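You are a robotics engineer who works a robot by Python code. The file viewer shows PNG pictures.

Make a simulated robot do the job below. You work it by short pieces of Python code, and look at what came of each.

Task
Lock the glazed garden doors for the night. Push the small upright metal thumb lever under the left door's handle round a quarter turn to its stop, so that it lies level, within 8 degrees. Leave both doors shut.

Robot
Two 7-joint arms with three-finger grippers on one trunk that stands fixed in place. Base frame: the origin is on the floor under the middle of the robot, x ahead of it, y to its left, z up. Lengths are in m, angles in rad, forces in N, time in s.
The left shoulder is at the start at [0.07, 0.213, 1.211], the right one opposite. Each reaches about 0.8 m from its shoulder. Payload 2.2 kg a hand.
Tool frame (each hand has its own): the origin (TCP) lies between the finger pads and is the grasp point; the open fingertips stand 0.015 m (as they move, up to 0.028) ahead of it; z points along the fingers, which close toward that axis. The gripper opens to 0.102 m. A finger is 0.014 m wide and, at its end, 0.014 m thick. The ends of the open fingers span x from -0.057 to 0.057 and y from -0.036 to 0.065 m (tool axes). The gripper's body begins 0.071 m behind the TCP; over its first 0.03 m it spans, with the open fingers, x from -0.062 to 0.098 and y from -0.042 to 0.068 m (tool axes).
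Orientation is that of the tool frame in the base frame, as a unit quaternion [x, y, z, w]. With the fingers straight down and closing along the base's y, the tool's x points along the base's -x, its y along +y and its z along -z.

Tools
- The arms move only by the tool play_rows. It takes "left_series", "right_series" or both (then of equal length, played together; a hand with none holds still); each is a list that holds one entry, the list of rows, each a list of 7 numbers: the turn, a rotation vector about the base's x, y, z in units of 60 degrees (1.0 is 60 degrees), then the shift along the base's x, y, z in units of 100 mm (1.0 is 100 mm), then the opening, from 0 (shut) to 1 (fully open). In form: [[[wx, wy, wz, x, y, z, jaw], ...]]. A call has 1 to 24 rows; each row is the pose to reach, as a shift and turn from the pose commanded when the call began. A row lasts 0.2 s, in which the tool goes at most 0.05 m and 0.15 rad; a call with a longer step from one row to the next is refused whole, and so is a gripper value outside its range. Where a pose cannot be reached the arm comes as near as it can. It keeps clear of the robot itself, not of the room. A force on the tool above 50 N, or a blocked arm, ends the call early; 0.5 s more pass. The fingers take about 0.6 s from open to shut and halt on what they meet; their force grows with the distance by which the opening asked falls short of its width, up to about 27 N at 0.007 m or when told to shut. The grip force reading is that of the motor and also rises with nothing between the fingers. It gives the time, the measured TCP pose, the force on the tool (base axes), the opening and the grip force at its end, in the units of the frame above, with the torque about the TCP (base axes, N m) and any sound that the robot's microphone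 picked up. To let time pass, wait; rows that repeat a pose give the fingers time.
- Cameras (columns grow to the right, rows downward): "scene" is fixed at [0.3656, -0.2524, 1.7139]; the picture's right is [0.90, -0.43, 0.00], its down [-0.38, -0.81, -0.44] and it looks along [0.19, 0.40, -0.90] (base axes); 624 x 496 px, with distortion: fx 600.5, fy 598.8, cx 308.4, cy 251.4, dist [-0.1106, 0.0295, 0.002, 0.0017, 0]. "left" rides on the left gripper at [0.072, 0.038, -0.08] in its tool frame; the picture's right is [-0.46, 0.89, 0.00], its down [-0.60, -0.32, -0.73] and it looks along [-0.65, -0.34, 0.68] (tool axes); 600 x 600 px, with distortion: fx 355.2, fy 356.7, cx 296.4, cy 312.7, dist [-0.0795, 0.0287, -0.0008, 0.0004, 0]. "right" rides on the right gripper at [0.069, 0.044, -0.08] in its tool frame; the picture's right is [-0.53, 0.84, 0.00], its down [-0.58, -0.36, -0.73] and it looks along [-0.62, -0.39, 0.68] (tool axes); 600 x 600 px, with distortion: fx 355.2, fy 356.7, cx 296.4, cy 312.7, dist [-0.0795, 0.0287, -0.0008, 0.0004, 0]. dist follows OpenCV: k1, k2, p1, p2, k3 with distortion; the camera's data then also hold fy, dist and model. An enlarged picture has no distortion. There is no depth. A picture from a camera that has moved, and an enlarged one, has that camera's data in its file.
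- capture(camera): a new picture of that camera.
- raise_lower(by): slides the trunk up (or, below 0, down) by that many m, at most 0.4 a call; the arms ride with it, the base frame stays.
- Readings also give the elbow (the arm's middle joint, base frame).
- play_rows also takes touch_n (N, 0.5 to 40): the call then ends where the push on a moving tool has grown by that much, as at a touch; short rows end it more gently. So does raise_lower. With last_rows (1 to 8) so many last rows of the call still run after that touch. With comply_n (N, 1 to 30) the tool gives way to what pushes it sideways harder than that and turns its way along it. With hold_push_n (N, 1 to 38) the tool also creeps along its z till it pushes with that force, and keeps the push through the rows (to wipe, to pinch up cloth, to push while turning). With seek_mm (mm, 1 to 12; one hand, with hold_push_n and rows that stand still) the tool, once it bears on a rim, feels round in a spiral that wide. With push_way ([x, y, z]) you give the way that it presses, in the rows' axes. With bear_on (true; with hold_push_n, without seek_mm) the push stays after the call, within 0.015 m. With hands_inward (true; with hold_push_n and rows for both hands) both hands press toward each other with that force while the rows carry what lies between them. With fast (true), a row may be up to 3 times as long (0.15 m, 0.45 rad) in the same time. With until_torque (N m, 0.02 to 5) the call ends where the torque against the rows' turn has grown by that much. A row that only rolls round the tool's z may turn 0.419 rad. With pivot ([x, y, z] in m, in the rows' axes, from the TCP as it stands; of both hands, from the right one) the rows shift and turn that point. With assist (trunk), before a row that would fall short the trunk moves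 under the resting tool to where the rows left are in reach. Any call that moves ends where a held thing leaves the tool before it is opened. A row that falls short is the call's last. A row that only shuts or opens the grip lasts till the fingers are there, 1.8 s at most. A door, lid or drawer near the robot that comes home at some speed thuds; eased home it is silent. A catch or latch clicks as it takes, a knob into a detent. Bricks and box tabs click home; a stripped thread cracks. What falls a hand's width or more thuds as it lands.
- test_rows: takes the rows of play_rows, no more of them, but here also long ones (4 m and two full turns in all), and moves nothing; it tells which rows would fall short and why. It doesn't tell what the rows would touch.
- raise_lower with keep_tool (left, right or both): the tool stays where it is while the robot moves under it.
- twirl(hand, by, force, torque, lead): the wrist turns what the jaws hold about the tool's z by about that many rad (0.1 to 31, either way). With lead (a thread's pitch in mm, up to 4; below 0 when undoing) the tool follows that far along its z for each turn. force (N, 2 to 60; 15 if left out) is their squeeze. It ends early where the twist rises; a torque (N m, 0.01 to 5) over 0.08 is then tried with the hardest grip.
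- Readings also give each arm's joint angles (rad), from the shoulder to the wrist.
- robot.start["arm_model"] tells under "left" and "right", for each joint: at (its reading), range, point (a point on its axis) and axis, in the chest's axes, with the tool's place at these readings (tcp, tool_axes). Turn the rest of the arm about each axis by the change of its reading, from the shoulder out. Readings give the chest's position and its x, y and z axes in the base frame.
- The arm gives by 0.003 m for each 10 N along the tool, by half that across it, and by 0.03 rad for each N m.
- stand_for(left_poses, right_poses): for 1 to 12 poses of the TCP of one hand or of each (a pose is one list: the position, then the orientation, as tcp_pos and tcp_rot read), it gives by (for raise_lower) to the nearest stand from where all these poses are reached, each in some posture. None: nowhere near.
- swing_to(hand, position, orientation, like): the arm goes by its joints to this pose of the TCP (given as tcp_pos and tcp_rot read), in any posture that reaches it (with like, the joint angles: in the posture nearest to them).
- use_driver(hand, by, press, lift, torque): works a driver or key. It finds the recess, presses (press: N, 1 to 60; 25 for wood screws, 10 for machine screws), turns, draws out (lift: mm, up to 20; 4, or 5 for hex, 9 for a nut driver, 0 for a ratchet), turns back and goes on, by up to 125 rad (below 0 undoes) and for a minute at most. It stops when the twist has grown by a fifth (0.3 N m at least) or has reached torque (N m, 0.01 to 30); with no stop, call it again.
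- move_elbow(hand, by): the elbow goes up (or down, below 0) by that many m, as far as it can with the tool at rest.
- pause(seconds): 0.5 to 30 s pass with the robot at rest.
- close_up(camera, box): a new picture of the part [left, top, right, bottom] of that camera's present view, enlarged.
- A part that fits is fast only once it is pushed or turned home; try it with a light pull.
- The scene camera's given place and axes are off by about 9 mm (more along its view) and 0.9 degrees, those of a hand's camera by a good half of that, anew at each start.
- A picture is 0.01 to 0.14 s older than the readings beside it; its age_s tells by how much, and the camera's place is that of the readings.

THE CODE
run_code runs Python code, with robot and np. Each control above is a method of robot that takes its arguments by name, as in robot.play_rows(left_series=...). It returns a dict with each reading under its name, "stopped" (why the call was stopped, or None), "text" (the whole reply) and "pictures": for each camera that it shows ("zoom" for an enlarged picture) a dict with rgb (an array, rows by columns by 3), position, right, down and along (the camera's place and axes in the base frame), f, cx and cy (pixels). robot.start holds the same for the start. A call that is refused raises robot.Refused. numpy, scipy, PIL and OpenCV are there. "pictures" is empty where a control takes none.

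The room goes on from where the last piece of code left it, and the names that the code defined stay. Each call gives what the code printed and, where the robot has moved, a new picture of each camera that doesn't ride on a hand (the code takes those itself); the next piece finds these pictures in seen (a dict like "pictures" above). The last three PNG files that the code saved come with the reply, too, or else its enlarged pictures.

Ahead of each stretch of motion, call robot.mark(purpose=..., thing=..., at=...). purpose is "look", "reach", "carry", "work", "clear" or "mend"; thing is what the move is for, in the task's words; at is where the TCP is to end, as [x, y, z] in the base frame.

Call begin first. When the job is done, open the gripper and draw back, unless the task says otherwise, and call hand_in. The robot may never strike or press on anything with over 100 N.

Request:
begin()

```text
The code runs in /workdir/runs/start0.
time_s: 0.0
left_tcp_pos: [0.4644, 0.1646, 1.1322]
left_tcp_rot: [0.0, 1.0, -0.001, 0.0]
left_contact_force: [0.7, -0.5, 0.7]
left_moment: [0.0, 0.01, -0.03]
left_width: 0.1
left_grasp_force: 0.1
left_joint angles: [1.847, 0.709, -1.497, 1.735, 1.824, -1.782, 1.061]
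left_elbow: [0.3088, 0.3879, 1.2815]
right_tcp_pos: [0.4887, -0.2966, 1.0807]
right_tcp_rot: [0.0, 1.0, 0.0, 0.0]
right_contact_force: [0.6, 0.2, -0.3]
right_moment: [0.03, 0.04, 0.02]
right_width: 0.0996
right_grasp_force: 0.1
right_joint angles: [1.452, 0.939, -1.129, 1.655, -1.616, 1.92, -2.45]
right_elbow: [0.2697, -0.4409, 1.2009]
trunk travel left (down, up): [-0.749, 0.191]
chest position: [-0.0001, 0.0, 1.2116]
chest axes: [[1.0, -0.0002, 0.0], [0.0002, 1.0, 0.0], [0.0, 0.0, 1.0]]
at 0 s; pictures: scene
```

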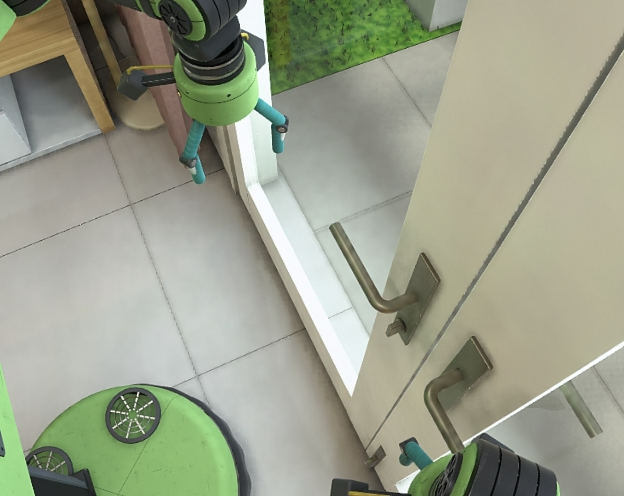

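```python
import pprint
from PIL import Image
s=robot.start
print({k:v for k,v in s.items() if k not in('pictures','text')})
for k,p in s['pictures'].items():
    print(k,{a:b for a,b in p.items() if a!='rgb'})
z=robot.close_up(camera='scene',box=[350,240,470,360])
print(z['text'])
Z=z['pictures']['zoom']; print({a:b for a,b in Z.items() if a!='rgb'},Z['rgb'].shape)
Image.fromarray(Z['rgb']).save('z.png')
L=robot.capture(camera='left')['pictures']['left']; R=robot.capture(camera='right')['pictures']['right']
Image.fromarray(L['rgb']).save('l.png');Image.fromarray(R['rgb']).save('r.png')
print({a:b for a,b in L.items() if a!='rgb'});print({a:b for a,b in R.items() if a!='rgb'})
```

```text
{'stopped': None, 'time_s': 0.0, 'left_tcp_pos': [0.4644, 0.1646, 1.1322], 'left_tcp_rot': [0.0, 1.0, -0.001, 0.0], 'left_contact_force': [0.7, -0.5, 0.7], 'left_moment': [0.0, 0.01, -0.03], 'left_width': 0.1, 'left_grasp_force': 0.1, 'left_joint angles': [1.847, 0.709, -1.497, 1.735, 1.824, -1.782, 1.061], 'left_elbow': [0.3088, 0.3879, 1.2815], 'right_tcp_pos': [0.4887, -0.2966, 1.0807], 'right_tcp_rot': [0.0, 1.0, 0.0, 0.0], 'right_contact_force': [0.6, 0.2, -0.3], 'right_moment': [0.03, 0.04, 0.02], 'right_width': 0.0996, 'right_grasp_force': 0.1, 'right_joint angles': [1.452, 0.939, -1.129, 1.655, -1.616, 1.92, -2.45], 'right_elbow': [0.2697, -0.4409, 1.2009], 'trunk travel left (down, up)': [-0.749, 0.191], 'chest position': [-0.0001, 0.0, 1.2116], 'chest axes': [[1.0, -0.0002, 0.0], [0.0002, 1.0, 0.0], [0.0, 0.0, 1.0]], 'arm_model': {'left': {'at': [1.84656, 0.70913, -1.49784, 1.73521, 1.82369, -1.78181, 1.06168], 'range': [[-1.15192, 2.96706], [-0.40143, 2.56563], [-2.56563, 2.56563], [0.03491, 2.51327], [-2.86234, 2.86234], [-2.00713, 2.00713], [-3.00197, 3.00197]], 'point': [[0.07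, 0.1462, 0.0], [0.07, 0.2133, 0.0], [0.1361, 0.2722, 0.0187], [0.3076, 0.3879, 0.0694], [0.3737, 0.3268, 0.0951], [0.4641, 0.1653, 0.1348], [0.4641, 0.1653, 0.0798]], 'axis': [[0.0, -1.0, 0.0], [-0.2722, 0.0, 0.9622], [-0.7302, -0.6512, -0.2066], [0.3171, -0.0553, -0.9468], [-0.4775, 0.8533, -0.2097], [-0.8727, -0.4882, 0.0004], [0.0002, 0.0005, 1.0]], 'slides': [False, False, False, False, False, False, False], 'tcp': [0.4641, 0.1652, -0.0787], 'tool_axes': [[-1.0, -0.001, 0.0002], [-0.001, 1.0, -0.0005], [-0.0002, -0.0005, -1.0]]}, 'right': {'at': [1.45124, 0.93916, -1.12975, 1.6537, -1.61583, 1.91916, -2.44992], 'range': [[-1.15192, 2.96706], [-0.40143, 2.56563], [-2.56563, 2.56563], [0.03491, 2.51327], [-2.86234, 2.86234], [-2.00713, 2.00713], [-3.00197, 3.00197]], 'point': [[0.07, -0.1462, 0.0], [0.07, -0.2133, 0.0], [0.1231, -0.2863, -0.0064], [0.2691, -0.4413, -0.0116], [0.3523, -0.4098, 0.0177], [0.4894, -0.2964, 0.0823], [0.4894, -0.2964, 0.0273]], 'axis': [[0.0, -1.0, 0.0], [-0.1192, 0.0, -0.9929], [0.5863, -0.807, -0.0704], [-0.2343, -0.2521, 0.9389], [0.7242, 0.599, 0.3415], [-0.6373, 0.7706, -0.0001], [0.0002, 0.0, -1.0]], 'slides': [False, False, False, False, False, False, False], 'tcp': [0.4894, -0.2964, -0.1312], 'tool_axes': [[-1.0, 0.0006, -0.0002], [0.0006, 1.0, 0.0], [0.0002, 0.0, -1.0]]}}}
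scene {'position': array([ 0.3656, -0.2524,  1.7139]), 'right': array([ 0.9042, -0.4271,  0.    ]), 'down': array([-0.3828, -0.8103, -0.4437]), 'along': array([ 0.1895,  0.4012, -0.8962]), 'f': 600.5, 'cx': 308.4, 'cy': 251.4, 'fy': 598.8, 'dist': array([-0.1106,  0.0295,  0.002 ,  0.0017,  0.    ]), 'model': 'radial', 'age_s': 0.08}
right {'position': array([ 0.42  , -0.2538,  1.1602]), 'right': array([5.354e-01, 8.446e-01, 2.000e-04]), 'down': array([ 0.5762, -0.3656,  0.731 ]), 'along': array([ 0.6175, -0.3912, -0.6824]), 'f': 355.2, 'cx': 296.4, 'cy': 312.7, 'fy': 356.7, 'dist': array([-0.0795,  0.0287, -0.0008,  0.0004,  0.    ]), 'model': 'radial', 'age_s': 0.03}
left {'position': array([0.3912, 0.2037, 1.2124]), 'right': array([ 0.4638,  0.8859, -0.0009]), 'down': array([ 0.6046, -0.3157,  0.7312]), 'along': array([ 0.6475, -0.3397, -0.6822]), 'f': 355.2, 'cx': 296.4, 'cy': 312.7, 'fy': 356.7, 'dist': array([-0.0795,  0.0287, -0.0008,  0.0004,  0.    ]), 'model': 'radial', 'age_s': 0.023}
4.09 times; it has an f, cx and cy of its own
{'position': array([ 0.3656, -0.2524,  1.7139]), 'right': array([ 0.9042, -0.4271,  0.    ]), 'down': array([-0.3828, -0.8103, -0.4437]), 'along': array([ 0.1895,  0.4012, -0.8962]), 'f': 2455.8, 'cx': -106.7, 'cy': 47.4, 'age_s': 0.08} (497, 624, 3)
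{'position': array([0.3912, 0.2037, 1.2124]), 'right': array([ 0.4638,  0.8859, -0.0009]), 'down': array([ 0.6046, -0.3157,  0.7312]), 'along': array([ 0.6475, -0.3397, -0.6822]), 'f': 355.2, 'cx': 296.4, 'cy': 312.7, 'fy': 356.7, 'dist': array([-0.0795,  0.0287, -0.0008,  0.0004,  0.    ]), 'model': 'radial', 'age_s': 0.023}
{'position': array([ 0.42  , -0.2538,  1.1602]), 'right': array([5.354e-01, 8.446e-01, 2.000e-04]), 'down': array([ 0.5762, -0.3656,  0.731 ]), 'along': array([ 0.6175, -0.3912, -0.6824]), 'f': 355.2, 'cx': 296.4, 'cy': 312.7, 'fy': 356.7, 'dist': array([-0.0795,  0.0287, -0.0008,  0.0004,  0.    ]), 'model': 'radial', 'age_s': 0.03}
at 0 s; pictures: z.png, l.png, r.png
```

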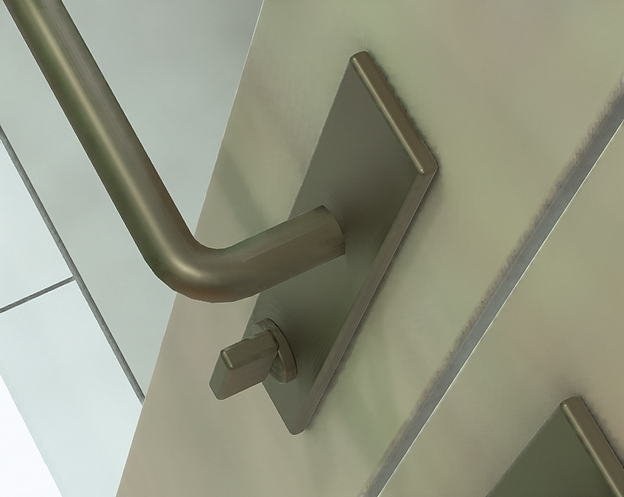

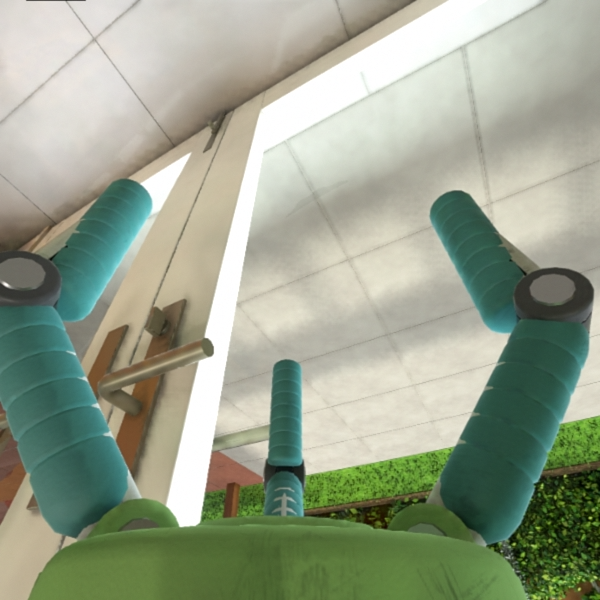

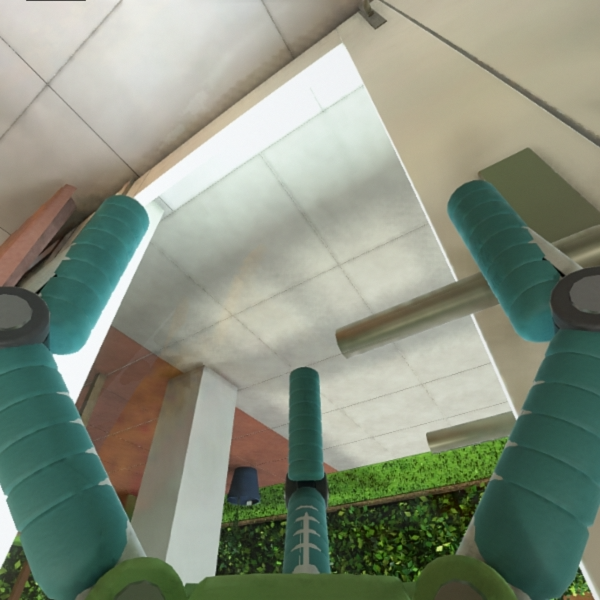

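```python
def cu(cam,box,name):
    z=robot.close_up(camera=cam,box=box); Z=z['pictures']['zoom']
    print(name,{a:b for a,b in Z.items() if a!='rgb'},Z['rgb'].shape)
    Image.fromarray(Z['rgb']).save(name+'.png'); return Z
Z0=Z
Z1=cu('scene',[372,305,424,350],'z1')
ZL=cu('left',[80,280,240,480],'zl')
ZL2=cu('left',[130,290,200,350],'zl2')
```

```text
z1 {'position': array([ 0.3656, -0.2524,  1.7139]), 'right': array([ 0.9042, -0.4271,  0.    ]), 'down': array([-0.3828, -0.8103, -0.4437]), 'along': array([ 0.1895,  0.4012, -0.8962]), 'f': 6547.2, 'cx': -668.8, 'cy': -587.2, 'age_s': 0.08} (497, 624, 3)
zl {'position': array([0.3912, 0.2037, 1.2124]), 'right': array([ 0.4638,  0.8859, -0.0009]), 'down': array([ 0.6046, -0.3157,  0.7312]), 'along': array([ 0.6475, -0.3397, -0.6822]), 'f': 1028.5, 'cx': 708.5, 'cy': 96.6, 'age_s': 0.023} (600, 600, 3)
zl2 {'position': array([0.3912, 0.2037, 1.2124]), 'right': array([ 0.4638,  0.8859, -0.0009]), 'down': array([ 0.6046, -0.3157,  0.7312]), 'along': array([ 0.6475, -0.3397, -0.6822]), 'f': 2941.7, 'cx': 1403.3, 'cy': 237.7, 'age_s': 0.023} (600, 600, 3)
at 0 s; pictures: z1.png, zl.png, zl2.png
```

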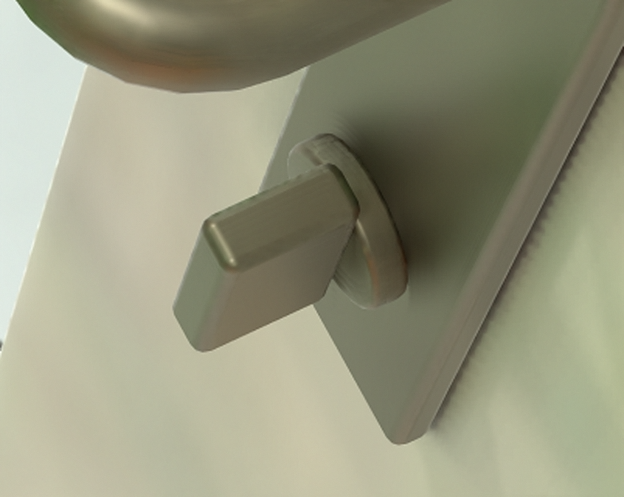

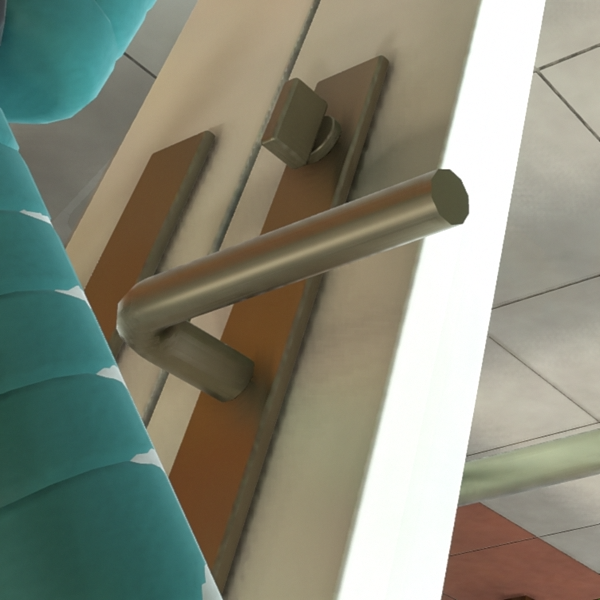

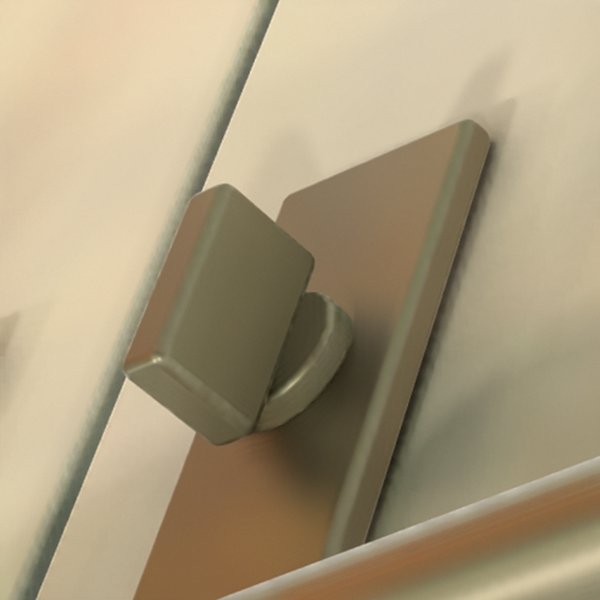

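```python
import cv2
def ray(P,u,v):
    if 'dist' in P and P['dist'] is not None:
        K=np.array([[P['f'],0,P['cx']],[0,P.get('fy',P['f']),P['cy']],[0,0,1]])
        x,y=cv2.undistortPoints(np.array([[[u,v]]],float),K,np.array(P['dist']))[0,0]
    else: x,y=(u-P['cx'])/P['f'],(v-P['cy'])/P['f']
    d=np.array(P['along'])+x*np.array(P['right'])+y*np.array(P['down'])
    return np.array(P['position']),d/np.linalg.norm(d)
def tri(*obs):
    A=np.zeros((3,3));b=np.zeros(3);rs=[ray(*o) for o in obs]
    for o,d in rs:
        M=np.eye(3)-np.outer(d,d);A+=M;b+=M@o
    p=np.linalg.solve(A,b)
    return p.round(4),[round(float(np.linalg.norm(np.cross(p-o,d))),4) for o,d in rs]
def proj(P,p):
    q=np.array(p)-P['position'];x,y,zz=q@P['right'],q@P['down'],q@P['along']
    if 'dist' in P:
        K=np.array([[P['f'],0,P['cx']],[0,P.get('fy',P['f']),P['cy']],[0,0,1]])
        return cv2.projectPoints(np.array([[x,y,zz]]),np.zeros(3),np.zeros(3),K,np.array(P['dist']))[0][0,0]
    return np.array([P['cx']+P['f']*x/zz,P['cy']+P['f']*y/zz])
for n,a,b in [('tf+',(205,220),(160,360)),('tf-',(228,272),(124,371)),('bf+',(174,310),(225,184)),('bf-',(197,351),(193,195)),('tr+',(330,165),(252,430)),('tr-',(358,212),(217,445)),('plate br',(395,443),(285,197))]:
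    print(n,tri((Z1,*a),(ZL2,*b)))
S=s['pictures']['scene']
print('handle tip',tri((S,335,228),(ZL,450,197)))
print('handle bend',tri((Z0,190,270),(ZL,140,315)))
print('handle root',tri((Z0,330,232),(ZL,235,378)))
def onz(P,u,v,z=0):
    o,d=ray(P,u,v);return o+d*(z-o[2])/d[2]
for uv in [(241,200),(300,318),(365,450)]: print(onz(S,*uv))
Z2=cu('scene',[400,320,540,470],'z2')
Z3=cu('scene',[320,210,450,350],'z3')
```

```text
tf+ (array([ 0.5683, -0.063 ,  0.9736]), [0.0021, 0.0021])
tf- (array([ 0.5681, -0.0695,  0.9728]), [0.0018, 0.0018])
bf+ (array([ 0.568 , -0.0635,  0.9427]), [0.0018, 0.0018])
bf- (array([ 0.5681, -0.0693,  0.9423]), [0.0019, 0.0019])
tr+ (array([ 0.5849, -0.0634,  0.973 ]), [0.0025, 0.0025])
tr- (array([ 0.5852, -0.0699,  0.9728]), [0.0024, 0.0024])
plate br (array([ 0.5918, -0.0843,  0.9159]), [0.002, 0.002])
handle tip (array([0.5445, 0.0541, 1.0585]), [0.0037, 0.0037])
handle bend (array([ 0.5475, -0.0602,  1.0579]), [0.0031, 0.0031])
handle root (array([ 0.5896, -0.0671,  1.0566]), [0.0034, 0.0034])
[0.60661713 0.78452154 0.        ]
[0.60886139 0.32216501 0.        ]
[ 0.60702271 -0.10651429  0.        ]
z2 {'position': array([ 0.3656, -0.2524,  1.7139]), 'right': array([ 0.9042, -0.4271,  0.    ]), 'down': array([-0.3828, -0.8103, -0.4437]), 'along': array([ 0.1895,  0.4012, -0.8962]), 'f': 1911.1, 'cx': -212.8, 'cy': -219.6, 'age_s': 0.08} (497, 624, 3)
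z3 {'position': array([ 0.3656, -0.2524,  1.7139]), 'right': array([ 0.9042, -0.4271,  0.    ]), 'down': array([-0.3828, -0.8103, -0.4437]), 'along': array([ 0.1895,  0.4012, -0.8962]), 'f': 2108.5, 'cx': 41.2, 'cy': 146.9, 'age_s': 0.08} (497, 624, 3)
at 0 s; pictures: z2.png, z3.png
```

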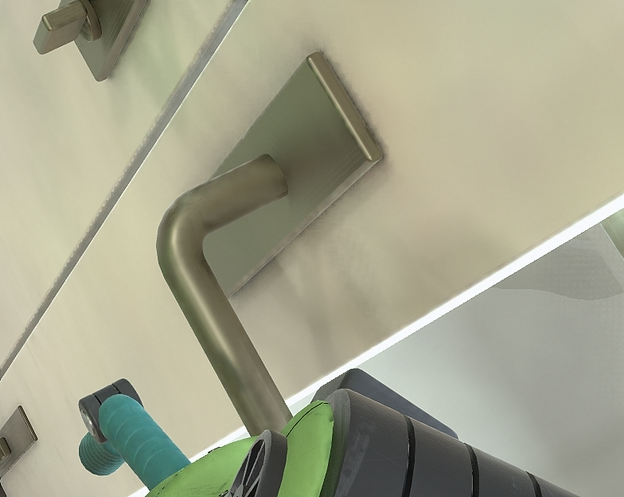

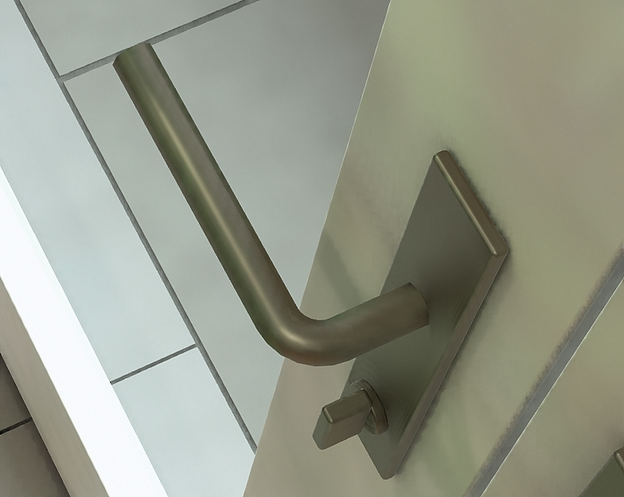

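```python
def onx(P,u,v,x):
    o,d=ray(P,u,v);return (o+d*(x-o[0])/d[0]).round(4)
# per-camera, on the plane of the tab's rear (boss front face)
xb=0.5865
print('scene tab rear',[onx(Z1,*p,xb) for p in [(332,165),(359,212),(324,299)]])
print('scene boss front',[onx(Z1,*p,xb) for p in [(288,165),(293,151),(305,149),(360,220),(372,255),(377,285),(372,305),(355,302),(335,277)]])
print('left tab rear',[onx(ZL2,*p,xb) for p in [(315,261),(253,432),(217,446)]])
print('left boss front',[onx(ZL2,*p,xb) for p in [(305,293),(322,297),(329,315),(320,345),(300,375),(285,390),(268,400)]])
Za=cu('scene',[388,312,416,338],'za')
Zb=cu('left',[140,302,180,342],'zb')
Zc=cu('scene',[110,20,310,200],'zc')
```

```text
scene tab rear [array([ 0.5865, -0.0634,  0.9765]), array([ 0.5865, -0.0699,  0.9766]), array([ 0.5865, -0.0701,  0.9452])]
scene boss front [array([ 0.5865, -0.0569,  0.9603]), array([ 0.5865, -0.0569,  0.9652]), array([ 0.5865, -0.0585,  0.97  ]), array([ 0.5865, -0.0705,  0.9753]), array([ 0.5865, -0.0742,  0.9724]), array([ 0.5865, -0.0767,  0.968 ]), array([ 0.5865, -0.0772,  0.962 ]), array([ 0.5865, -0.0747,  0.9564]), array([ 0.5865, -0.0704,  0.9542])]
left tab rear [array([ 0.5865, -0.0685,  0.9377]), array([ 0.5865, -0.0691,  0.9679]), array([ 0.5865, -0.0754,  0.9679])]
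left boss front [array([ 0.5865, -0.0683,  0.9438]), array([ 0.5865, -0.0645,  0.9461]), array([ 0.5865, -0.0618,  0.9504]), array([ 0.5865, -0.0616,  0.9558]), array([ 0.5865, -0.0636,  0.9603]), array([ 0.5865, -0.0656,  0.9621]), array([ 0.5865, -0.0683,  0.9628])]
za {'position': array([ 0.3656, -0.2524,  1.7139]), 'right': array([ 0.9042, -0.4271,  0.    ]), 'down': array([-0.3828, -0.8103, -0.4437]), 'along': array([ 0.1895,  0.4012, -0.8962]), 'f': 8947.8, 'cx': -1087.0, 'cy': -854.6, 'age_s': 0.08} (497, 624, 3)
zb {'position': array([0.3912, 0.2037, 1.2124]), 'right': array([ 0.4638,  0.8859, -0.0009]), 'down': array([ 0.6046, -0.3157,  0.7312]), 'along': array([ 0.6475, -0.3397, -0.6822]), 'f': 5144.8, 'cx': 2301.2, 'cy': 162.6, 'age_s': 0.023} (600, 600, 3)
zc {'position': array([ 0.3656, -0.2524,  1.7139]), 'right': array([ 0.9042, -0.4271,  0.    ]), 'down': array([-0.3828, -0.8103, -0.4437]), 'along': array([ 0.1895,  0.4012, -0.8962]), 'f': 1584.8, 'cx': 580.3, 'cy': 632.8, 'age_s': 0.08} (497, 624, 3)
at 0 s; pictures: za.png, zb.png, zc.png
```

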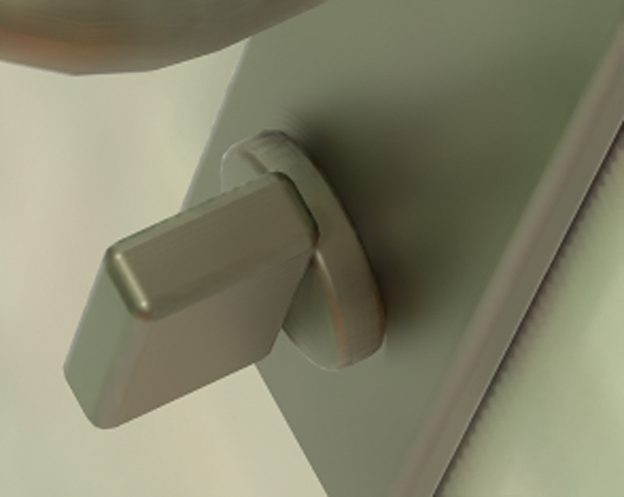

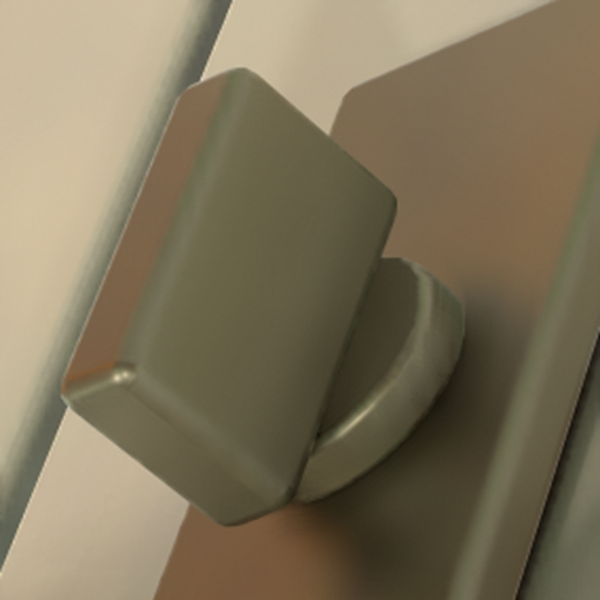

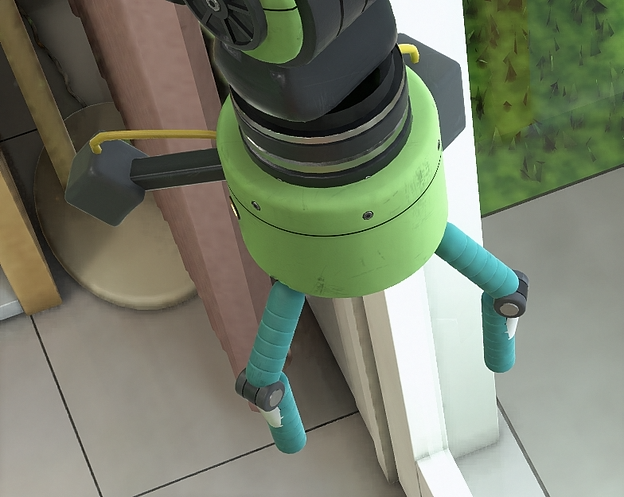

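```python
from scipy.spatial.transform import Rotation as Rot, Slerp
U=np.pi/3
def row(p0,R0,p,Rr,jaw):
    return [*( (Rr*R0.inv()).as_rotvec()/U ), *((np.array(p)-p0)/0.1), float(jaw)]
Rg=Rot.from_matrix(np.array([[0,0,-1],[0,1,0],[1,0,0]]).T)
print(Rg.as_quat())
for h in ['left','right']:
    p0=np.array(s[h+'_tcp_pos']);R0=Rot.from_quat(s[h+'_tcp_rot'])
    for sg in (1,-1):
        rows=[row(p0,R0,[0.50,-0.069,0.958],Rg,0.5),row(p0,R0,[0.556,-0.069,0.958],Rg,0.5),row(p0,R0,[0.556,-0.069,0.958],Rot.from_rotvec([sg*1.75,0,0])*Rg,0.5)]
        r=robot.test_rows(**{h+'_series':[rows]})
        print(h,sg,r['text'])
print('right handle tip',tri((R,345,342),(S,470,468)))
# finger tips in tool frame, from the left camera
Rl=Rot.from_quat(s['left_tcp_rot']);pl=np.array(s['left_tcp_pos'])
for a in (90,210,330):
    c=np.array([0.058*np.cos(np.radians(a)),0.058*np.sin(np.radians(a)),0.012])
    print(a,proj(L,pl+Rl.apply(c)),proj(Zc,pl+Rl.apply(c)))
```

```text
[0.         0.70710678 0.         0.70710678]
left 1 every row is in reach
left -1 left hand would fall short: row 3 (row 3: the arm would meet the robot's body; short by 0.0 m and 0.052 rad; the last pose is in reach with the trunk moved by -0.05 m; with assist the robot looks for a place from which the rows are in reach)
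right 1 right hand would fall short: row 1, 2, 3 (row 1: joint 3, 5 at its end (1 is at the shoulder); short by 0.083 m and 0.524 rad; another posture of the arm reaches the last pose; with assist the robot looks for a place from which the rows are in reach)
right -1 right hand would fall short: row 1, 2, 3 (row 1: joint 3, 5 at its end (1 is at the shoulder); short by 0.083 m and 0.524 rad; another posture of the arm reaches the last pose; with assist the robot looks for a place from which the rows are in reach)
right handle tip (array([ 0.5343, -0.2791,  1.0743]), [0.0205, 0.0205])
90 [466.1291098  214.56369028] [337.64661966 292.48826065]
210 [289.95334853 374.34986178] [511.78257602 393.66617045]
330 [125.89404246 202.20507969] [303.34035768 474.58687411]
at 0 s; pictures: scene
```

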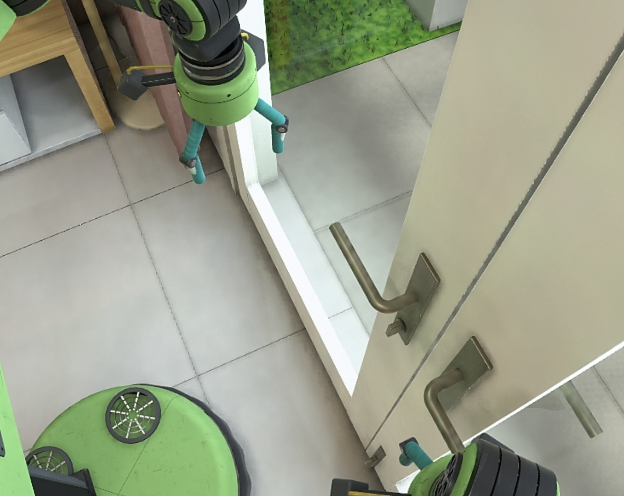

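```python
Rr_=Rot.from_quat(s['right_tcp_rot']);pr=np.array(s['right_tcp_pos'])
def tip(a,r=0.058,z=0.010): return np.array([r*np.cos(np.radians(a)),r*np.sin(np.radians(a)),z])
print(proj(Z2,pr+Rr_.apply(tip(90))))
obs=[(Zc,499,360,pl+Rl.apply(tip(210))),(Zc,291,439,pl+Rl.apply(tip(330))),(Z2,101,454,pr+Rr_.apply(tip(90)))]
A=[ray(*o[:3])[1] for o in obs];B=[(o[3]-S['position'])/np.linalg.norm(o[3]-S['position']) for o in obs]
C,e=Rot.align_vectors(B,A);print(np.degrees(C.as_rotvec()),e)
def fix(P):
    Q=dict(P)
    for k in('right','down','along'):Q[k]=C.apply(P[k])
    return Q
for n,a,b in [('tf+',(205,220),(160,360)),('tf-',(228,272),(124,371)),('bf+',(174,310),(225,184)),('bf-',(197,351),(193,195)),('tr+',(330,165),(252,430)),('tr-',(358,212),(217,445)),('plate br',(395,443),(285,197))]:
    print(n,tri((fix(Z1),*a),(ZL2,*b)))
print('handle tip',tri((fix(S),335,228),(ZL,450,197)))
p0=pl;R0=Rl
goal=np.array([0.495,-0.066,0.958])
N=18;rows=[];mx=[]
ctrl=np.array([0.425,-0.05,0.97])
for i in range(1,N+1):
    t=i/N;e=t*t*(3-2*t)
    p=(1-e)**2*p0+2*e*(1-e)*ctrl+e*e*goal
    Rt=Slerp([0,1],Rot.concatenate([R0,Rg]))(e)
    rows.append(row(p0,R0,p,Rt,1-0.5*e))
    pts=[p+Rt.apply(tip(a,r,z)) for a in(90,210,330) for r,z in((0.065,0.015),(0.075,-0.03))]
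    print(i,p.round(3),round(max(q[0] for q in pts),3))
rows=np.array(rows);d=np.diff(np.vstack([np.zeros(7),rows]),axis=0)
print(np.linalg.norm(d[:,:3],axis=1).max()*U,np.linalg.norm(d[:,3:6],axis=1).max()*.1)
print(robot.test_rows(left_series=[rows.tolist()])['text'])
for sg in(1,-1):
    ex=[row(p0,R0,[0.556,-0.069,0.958],Rg,0.5)]+[row(p0,R0,[0.556,-0.069,0.958],Rot.from_rotvec([sg*a,0,0])*Rg,0.5) for a in (0.5,1,1.4,1.6,1.75)]
    print(robot.test_rows(left_series=[rows.tolist()+ex])['text'])
```

```text
[120.01828955 497.36426081]
[-1.21031762  0.0745509  -0.07423444] 0.0012348055392718078
tf+ (array([ 0.573 , -0.0759,  0.9619]), [0.0013, 0.0013])
tf- (array([ 0.5728, -0.0825,  0.9612]), [0.0015, 0.0015])
bf+ (array([ 0.5731, -0.0768,  0.9292]), [0.0016, 0.0016])
bf- (array([ 0.573 , -0.0827,  0.9289]), [0.0014, 0.0014])
tr+ (array([ 0.59  , -0.0761,  0.9614]), [0.0012, 0.0012])
tr- (array([ 0.5902, -0.0827,  0.9613]), [0.0012, 0.0012])
plate br (array([ 0.5974, -0.0983,  0.9015]), [0.0015, 0.0015])
handle tip (array([0.5491, 0.0442, 1.0482]), [0.0006, 0.0006])
1 [0.464 0.161 1.129] 0.528
2 [0.462 0.15  1.121] 0.525
3 [0.459 0.134 1.109] 0.52
4 [0.456 0.114 1.094] 0.514
5 [0.453 0.091 1.076] 0.512
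6 [0.451 0.067 1.058] 0.509
7 [0.45  0.043 1.04 ] 0.506
8 [0.451 0.02  1.023] 0.504
9 [ 0.452 -0.     1.008] 0.503
10 [ 0.456 -0.018  0.994] 0.502
11 [ 0.46  -0.033  0.983] 0.502
12 [ 0.466 -0.044  0.974] 0.502
13 [ 0.472 -0.053  0.968] 0.503
14 [ 0.479 -0.059  0.963] 0.505
15 [ 0.485 -0.063  0.961] 0.507
16 [ 0.49  -0.065  0.959] 0.508
17 [ 0.494 -0.066  0.958] 0.51
18 [ 0.495 -0.066  0.958] 0.51
0.1303610950219903 0.030202191539546328
every row is in reach
every row is in reach
left hand would fall short: row 24 (row 24: the arm would meet the robot's body; short by 0.0 m and 0.07 rad; the last pose is in reach with the trunk moved by -0.05 m; with assist the robot looks for a place from which the rows are in reach)
at 0 s; pictures: scene
```

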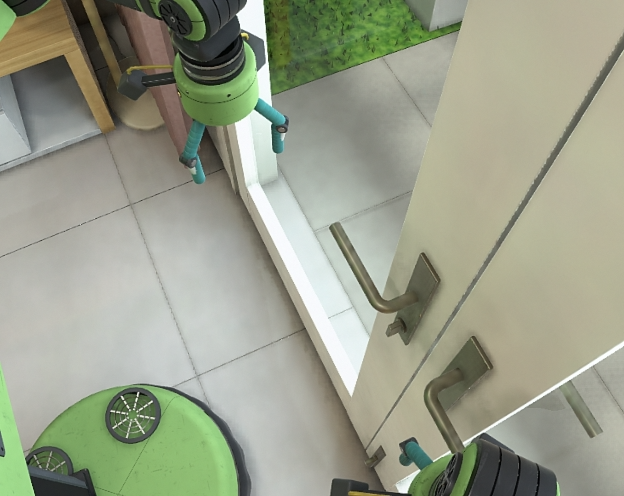

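```python
goal=np.array([0.51,-0.079,0.948]);ctrl=np.array([0.42,-0.065,0.957])
N=18;rows=[]
for i in range(1,N+1):
    t=i/N;e=t*t*(3-2*t)
    p=(1-e)**2*p0+2*e*(1-e)*ctrl+e*e*goal
    Rt=Slerp([0,1],Rot.concatenate([R0,Rg]))(e)
    rows.append(row(p0,R0,p,Rt,1-0.58*e))
t=robot.test_rows(left_series=[rows])['text'];print(t)
if t.startswith('every'):
    robot.mark(purpose='reach',thing='thumb lever under the left door\'s handle',at=goal.tolist())
    r1=robot.play_rows(left_series=[rows]);print(r1['text'])
    L1=robot.capture(camera='left')['pictures']['left'];Image.fromarray(L1['rgb']).save('l1.png')
    c=proj(L1,[0.58,-0.077,0.948]);print(c)
    ZL3=cu('left',[int(c[0]-70),int(c[1]-70),int(c[0]+70),int(c[1]+70)],'zl3')
    Z4=cu('scene',[320,290,440,390],'z4')
```

```text
every row is in reach
time_s: 4.0
left_tcp_pos: [0.5106, -0.0789, 0.9486]
left_tcp_rot: [-0.001, 0.709, 0.002, 0.706]
left_contact_force: [0.2, -0.2, 0.2]
left_moment: [-0.01, -0.02, 0.02]
left_width: 0.0409
left_grasp_force: 0.1
left_joint angles: [1.302, -0.173, -2.248, 1.559, -0.103, -1.861, 2.21]
left_elbow: [0.3481, 0.1378, 1.1171]
right_tcp_pos: [0.4888, -0.2963, 1.081]
right_tcp_rot: [0.0, 1.0, 0.0, 0.0]
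right_contact_force: [0.1, -1.2, 0.2]
right_moment: [-0.02, -0.04, 0.0]
right_width: 0.0996
right_grasp_force: 0.1
right_joint angles: [1.45, 0.939, -1.129, 1.655, -1.616, 1.918, -2.45]
right_elbow: [0.2697, -0.4409, 1.2009]
left joints allow a turn about the tool's z of: [5.585, -1.571]
trunk travel left (down, up): [-0.749, 0.191]
chest position: [-0.0001, 0.0002, 1.2119]
chest axes: [[1.0, 0.0, 0.0], [0.0, 1.0, -0.0002], [0.0, 0.0002, 1.0]]
[296.40585841 192.59887053]
zl3 {'position': array([ 0.4292, -0.0399,  0.8773]), 'right': array([-0.0009,  0.8847,  0.4661]), 'down': array([-0.7271, -0.3205,  0.607 ]), 'along': array([ 0.6865, -0.3384,  0.6436]), 'f': 1482.4, 'cx': 301.9, 'cy': 810.7, 'age_s': 0.036} (600, 600, 3)
z4 {'position': array([ 0.3656, -0.2524,  1.7139]), 'right': array([ 0.9042, -0.4271,  0.    ]), 'down': array([-0.3828, -0.8103, -0.4437]), 'along': array([ 0.1895,  0.4012, -0.8962]), 'f': 2939.9, 'cx': -41.4, 'cy': -189.6, 'age_s': 0.06} (497, 624, 3)
at 4 s; pictures: scene, l1.png, zl3.png, z4.png
```

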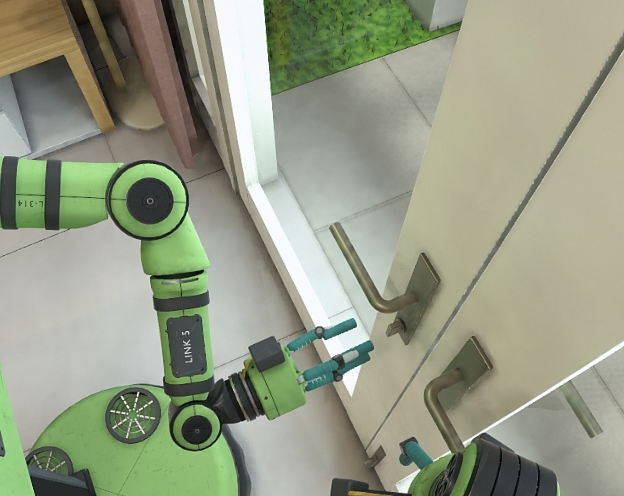

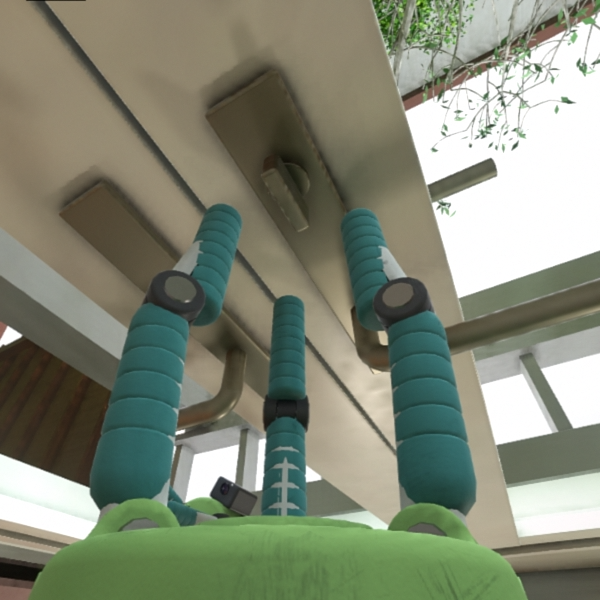

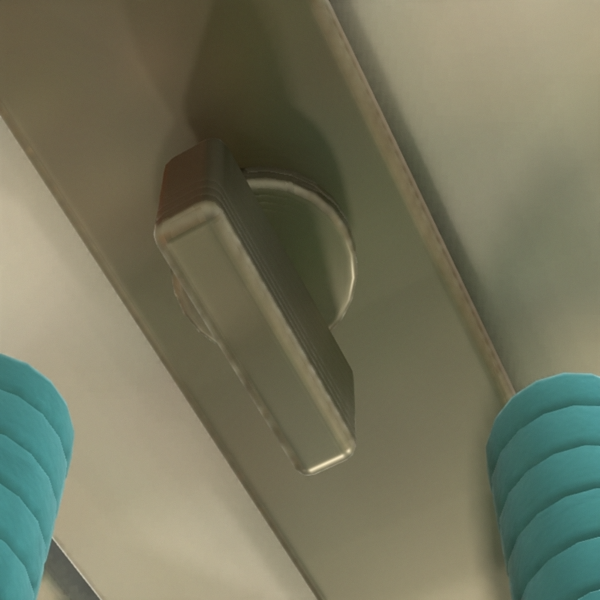

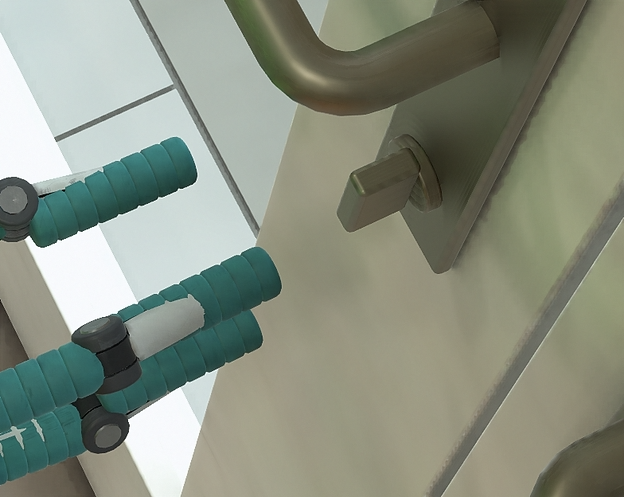

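```python
ZF=cu('left',[180,140,400,360],'zf')
im=Image.fromarray(Z4['rgb']).crop((100,100,460,380)).resize((1080,840),Image.LANCZOS);im.save('z4b.png')
im=Image.fromarray(np.clip(ZL3['rgb'].astype(float)*1.6,0,255).astype('uint8')).crop((120,110,400,500)).resize((700,975),Image.LANCZOS);im.save('zl3b.png')
for n,a,b,c in [('tf+',(205,220),(160,360),(351,455)),('tf-',(228,272),(124,371),(305,473)),('bf+',(174,310),(225,184),(215,205)),('bf-',(197,351),(193,195),(157,230))]:
    print(n,tri((fix(Z1),*a),(ZL3,*c)),tri((ZL2,*b),(ZL3,*c)))
```

```text
zf {'position': array([ 0.4292, -0.0399,  0.8773]), 'right': array([-0.0009,  0.8847,  0.4661]), 'down': array([-0.7271, -0.3205,  0.607 ]), 'along': array([ 0.6865, -0.3384,  0.6436]), 'f': 946.0, 'cx': 317.9, 'cy': 471.0, 'age_s': 0.036} (600, 600, 3)
tf+ (array([ 0.5714, -0.0774,  0.9623]), [0.0009, 0.0009]) (array([ 0.5739, -0.0775,  0.9624]), [0.0016, 0.0016])
tf- (array([ 0.5711, -0.0835,  0.9616]), [0.0003, 0.0003]) (array([ 0.5736, -0.0833,  0.962 ]), [0.0014, 0.0014])
bf+ (array([ 0.5712, -0.0775,  0.9304]), [0.0002, 0.0002]) (array([ 0.5738, -0.077 ,  0.9306]), [0.0012, 0.0012])
bf- (array([ 0.5713, -0.0836,  0.93  ]), [0.0001, 0.0001]) (array([ 0.5737, -0.0833,  0.93  ]), [0.0013, 0.0013])
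at 4 s; pictures: zf.png, z4b.png, zl3b.png
```

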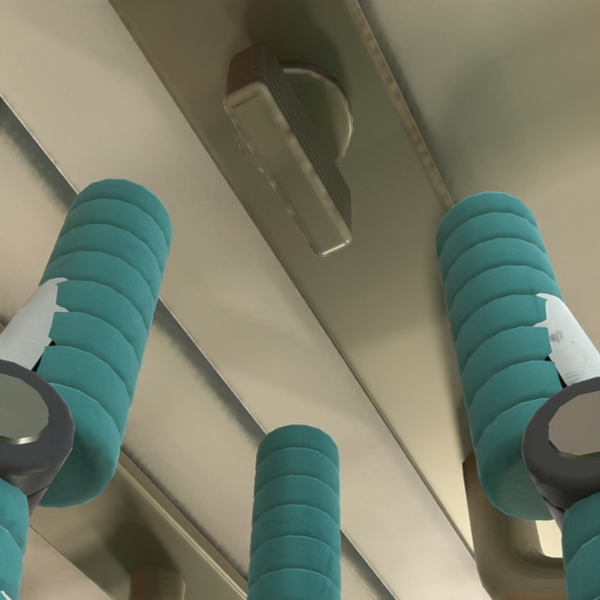

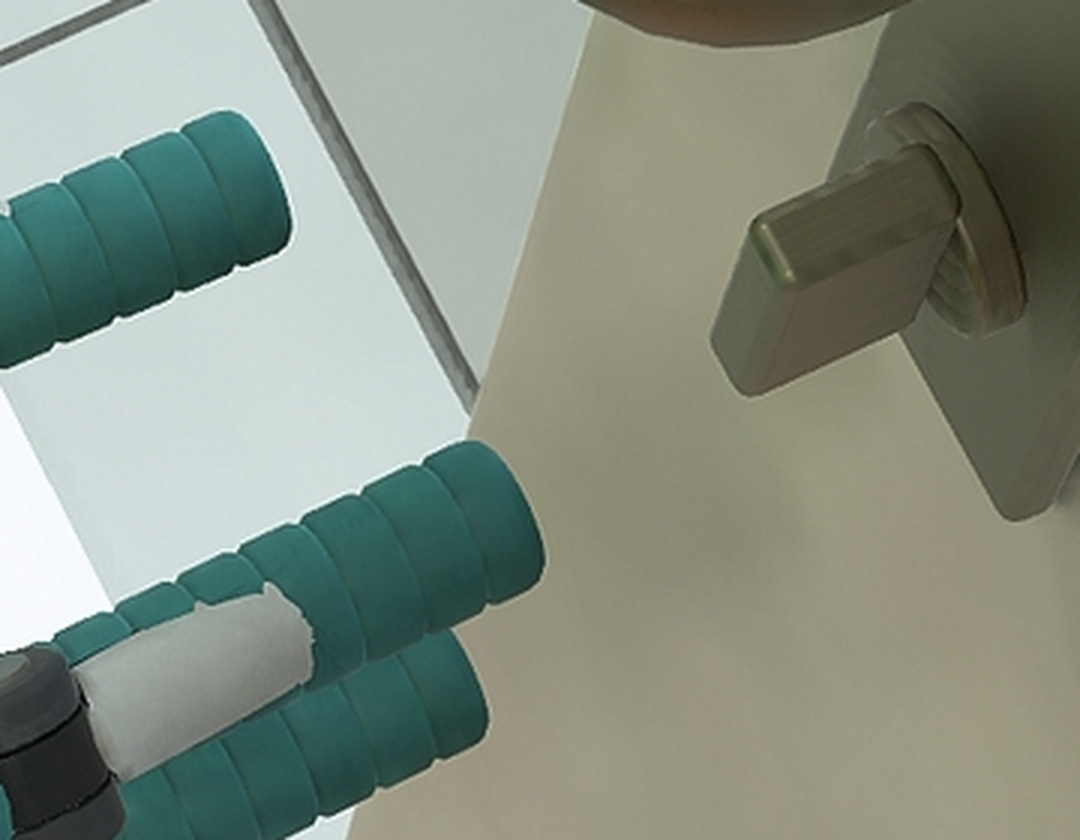

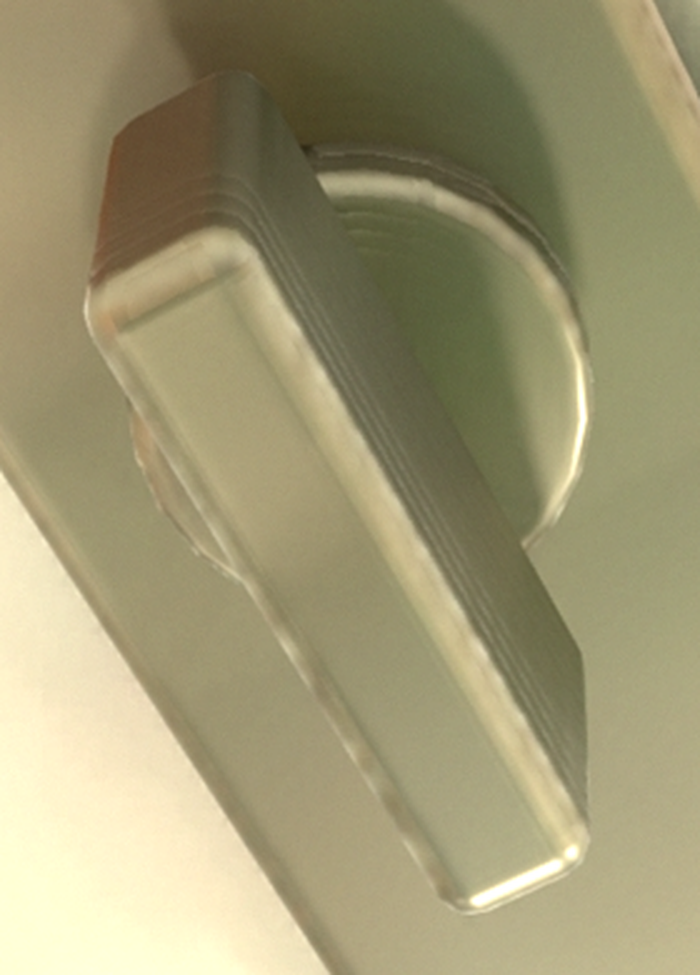

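```python
from scipy.optimize import least_squares
p1=np.array(r1['left_tcp_pos']);R1=Rot.from_quat(r1['left_tcp_rot'])
def teal_edge(P,centres,rad):
    im=P['rgb'].astype(int);m=((im[...,1]-im[...,0]>18)&(im[...,2]-im[...,0]>10)).astype('uint8')
    m=cv2.morphologyEx(m,cv2.MORPH_CLOSE,np.ones((5,5),'uint8'))
    cs,_=cv2.findContours(m,cv2.RETR_EXTERNAL,cv2.CHAIN_APPROX_NONE);pts=np.vstack([c[:,0] for c in cs if len(c)>150])
    return [pts[np.linalg.norm(pts-c,axis=1)<r_][::12] for c,r_ in zip(centres,rad)]
eF=teal_edge(ZF,[(485,215),(125,205),(298,450)],[70,70,110])
eS=teal_edge(Z4,[(185,160),(262,345),(268,270)],[75,28,58])
fobs=[(ZF,'h1',a,e) for a,e in zip((90,330,210),eF)]+[(Z4,'s',a,e) for a,e in zip((90,330,210),eS)]
t3=np.array([(85,300),(97,230),(108,160),(135,118),(180,92),(230,70),(272,100),(295,138),(545,585),(570,628),(586,720),(589,830),(530,890),(470,914),(420,865),(330,722),(260,612),(110,368)])/2.5+[120,110]
t1=np.array([(66,372),(85,312),(104,257),(150,225),(215,196),(272,172),(319,232),(278,342),(240,372),(170,403),(105,429),(80,402)])
t2=np.array([(62,392),(100,290),(165,125),(183,91),(215,76),(243,68),(290,106),(370,176),(397,205),(387,243),(230,526),(150,472),(90,426)])
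tobs=[(ZL3,'h1',t3),(Za,'s',t1),(Zb,'h0',t2)]
def rays(P,k,pts,x):
    D=np.array([ray(P,*p)[1] for p in pts]);o=np.array(P['position'])
    if k=='s': return o+x[3:6],Rot.from_rotvec(x[0:3]).apply(D)
    Rh=R1 if k=='h1' else Rl
    return o+Rh.apply(x[9:12]),Rot.from_rotvec(Rh.apply(x[6:9])).apply(D)
ts=np.linspace(-0.035,0.035,281)
def mins(o,D,c,sdf):
    t0=D@(c-o);P_=o+(t0[:,None]+ts)[...,None]*D[:,None]
    return sdf(P_-c).min(1)
def res(x):
    out=[x[0:3]/0.01,x[3:6]/0.007,x[6:9]/0.006,x[9:12]/0.004]
    rf,zf,rad,rr,tilt=x[12:17];out.append([(rf-0.0275)/0.001,(zf-0.027)/0.001,(rad-0.007)/0.0003,(rr-0.002)/0.001,tilt/0.02])
    for P,k,a,e in fobs:
        o,D=rays(P,k,e,x);c=p1+R1.apply(tip(a,rf,zf));ax=R1.apply(tip(a,tilt,1));ax/=np.linalg.norm(ax)
        def sdf(q):
            h=q@ax;r_=np.linalg.norm(q-h[...,None]*ax,axis=-1);d=np.stack([r_-rad+rr,h+rr],-1)
            return np.linalg.norm(np.maximum(d,0),axis=-1)+np.minimum(d.max(-1),0)-rr
        out.append(mins(o,D,c,sdf)/0.0004)
    c=x[17:20];hs=x[20:23];rb=x[23];out.append([(rb-0.0015)/0.0005])
    for P,k,e in tobs:
        o,D=rays(P,k,e,x)
        def sdf(q):
            d=np.abs(q)-hs+rb
            return np.linalg.norm(np.maximum(d,0),axis=-1)+np.minimum(d.max(-1),0)-rb
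        out.append(mins(o,D,c,sdf)/(0.001 if k=='h0' else 0.0003))
    return np.concatenate(out)
x0=np.r_[C.as_rotvec(),np.zeros(9),0.0275,0.027,0.007,0.002,0,0.581,-0.080,0.946,0.009,0.004,0.017,0.0015]
f=least_squares(res,x0,loss='soft_l1',x_scale=0.001,diff_step=None);X=f.x
np.set_printoptions(suppress=True,precision=4)
print(X[:6],X[6:12],X[12:17],X[17:],f.cost,len(f.fun))
print(np.sqrt(np.diag(np.linalg.inv(f.jac.T@f.jac)))[12:])
```

```text
[-0.0118  0.0019  0.0078  0.0038 -0.0073 -0.0073] [-0.0024  0.0056  0.0032  0.002   0.0024 -0.0043] [ 0.0284  0.0269  0.0068  0.0017 -0.0168] [ 0.5806 -0.0797  0.9455  0.0092  0.0039  0.0168  0.0016] 21.785007001815124 150
[0.0003 0.0008 0.0001 0.0007 0.0173 0.0009 0.0002 0.0003 0.0002 0.0001
 0.0003 0.0004]
at 4 s; pictures: none, as the robot has not moved
```

```python
tabc=X[17:20].copy()
G=np.array([0.558,tabc[1]-0.0037,tabc[2]])
dG=G-p1
rows=[]
for e in (0.15,0.4,0.68,0.9,1.0):
    el=min(1,e*1.5)
    rows.append([0,0,0,dG[0]*e/0.1,dG[1]*el/0.1,dG[2]*el/0.1,0.42-0.08*e])
for sg in(1,-1):
    ex=[[sg*a/U,0,0,*rows[-1][3:]] for a in (0.5,1,1.4,1.57,1.65,1.75)]
    print(robot.test_rows(left_series=[rows+ex])['text'])
robot.mark(purpose='reach',thing='thumb lever under the left door\'s handle',at=G.tolist())
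r2=robot.play_rows(left_series=[rows],touch_n=5)
def show(r):
    print('\n'.join(l for l in r['text'].split('\n') if not l.startswith(('right_','chest','trunk'))), '\nstopped:',r['stopped'])
show(r2)
ZL4=cu('left',[200,170,400,370],'zl4')
Z5=cu('scene',[355,295,435,365],'z5')
```

```text
every row is in reach
left hand would fall short: row 10, 11 (row 10: the arm would meet the robot's body; short by 0.0 m and 0.07 rad; another posture of the arm reaches the last pose; with assist the robot looks for a place from which the rows are in reach)
time_s: 6.4
left_tcp_pos: [0.5581, -0.0832, 0.9448]
left_tcp_rot: [-0.002, 0.706, 0.0, 0.709]
left_contact_force: [0.6, -0.1, 0.2]
left_moment: [-0.01, -0.04, 0.03]
left_width: 0.0326
left_grasp_force: 0.1
left_joint angles: [1.236, -0.134, -2.147, 1.377, -0.211, -1.677, 2.136]
left_elbow: [0.3453, 0.149, 1.0992]
left joints allow a turn about the tool's z of: [5.411, -1.571] 
stopped: None
zl4 {'position': array([ 0.4767, -0.0466,  0.8742]), 'right': array([-0.0042,  0.8868,  0.462 ]), 'down': array([-0.7318, -0.3176,  0.603 ]), 'along': array([ 0.6815, -0.3356,  0.6503]), 'f': 1047.0, 'cx': 289.2, 'cy': 428.0, 'age_s': 0.048} (600, 600, 3)
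z5 {'position': array([ 0.3656, -0.2524,  1.7139]), 'right': array([ 0.9042, -0.4271,  0.    ]), 'down': array([-0.3828, -0.8103, -0.4437]), 'along': array([ 0.1895,  0.4012, -0.8962]), 'f': 4204.4, 'cx': -297.2, 'cy': -306.5, 'age_s': 0.104} (497, 624, 3)
at 6 s; pictures: scene, zl4.png, z5.png
```

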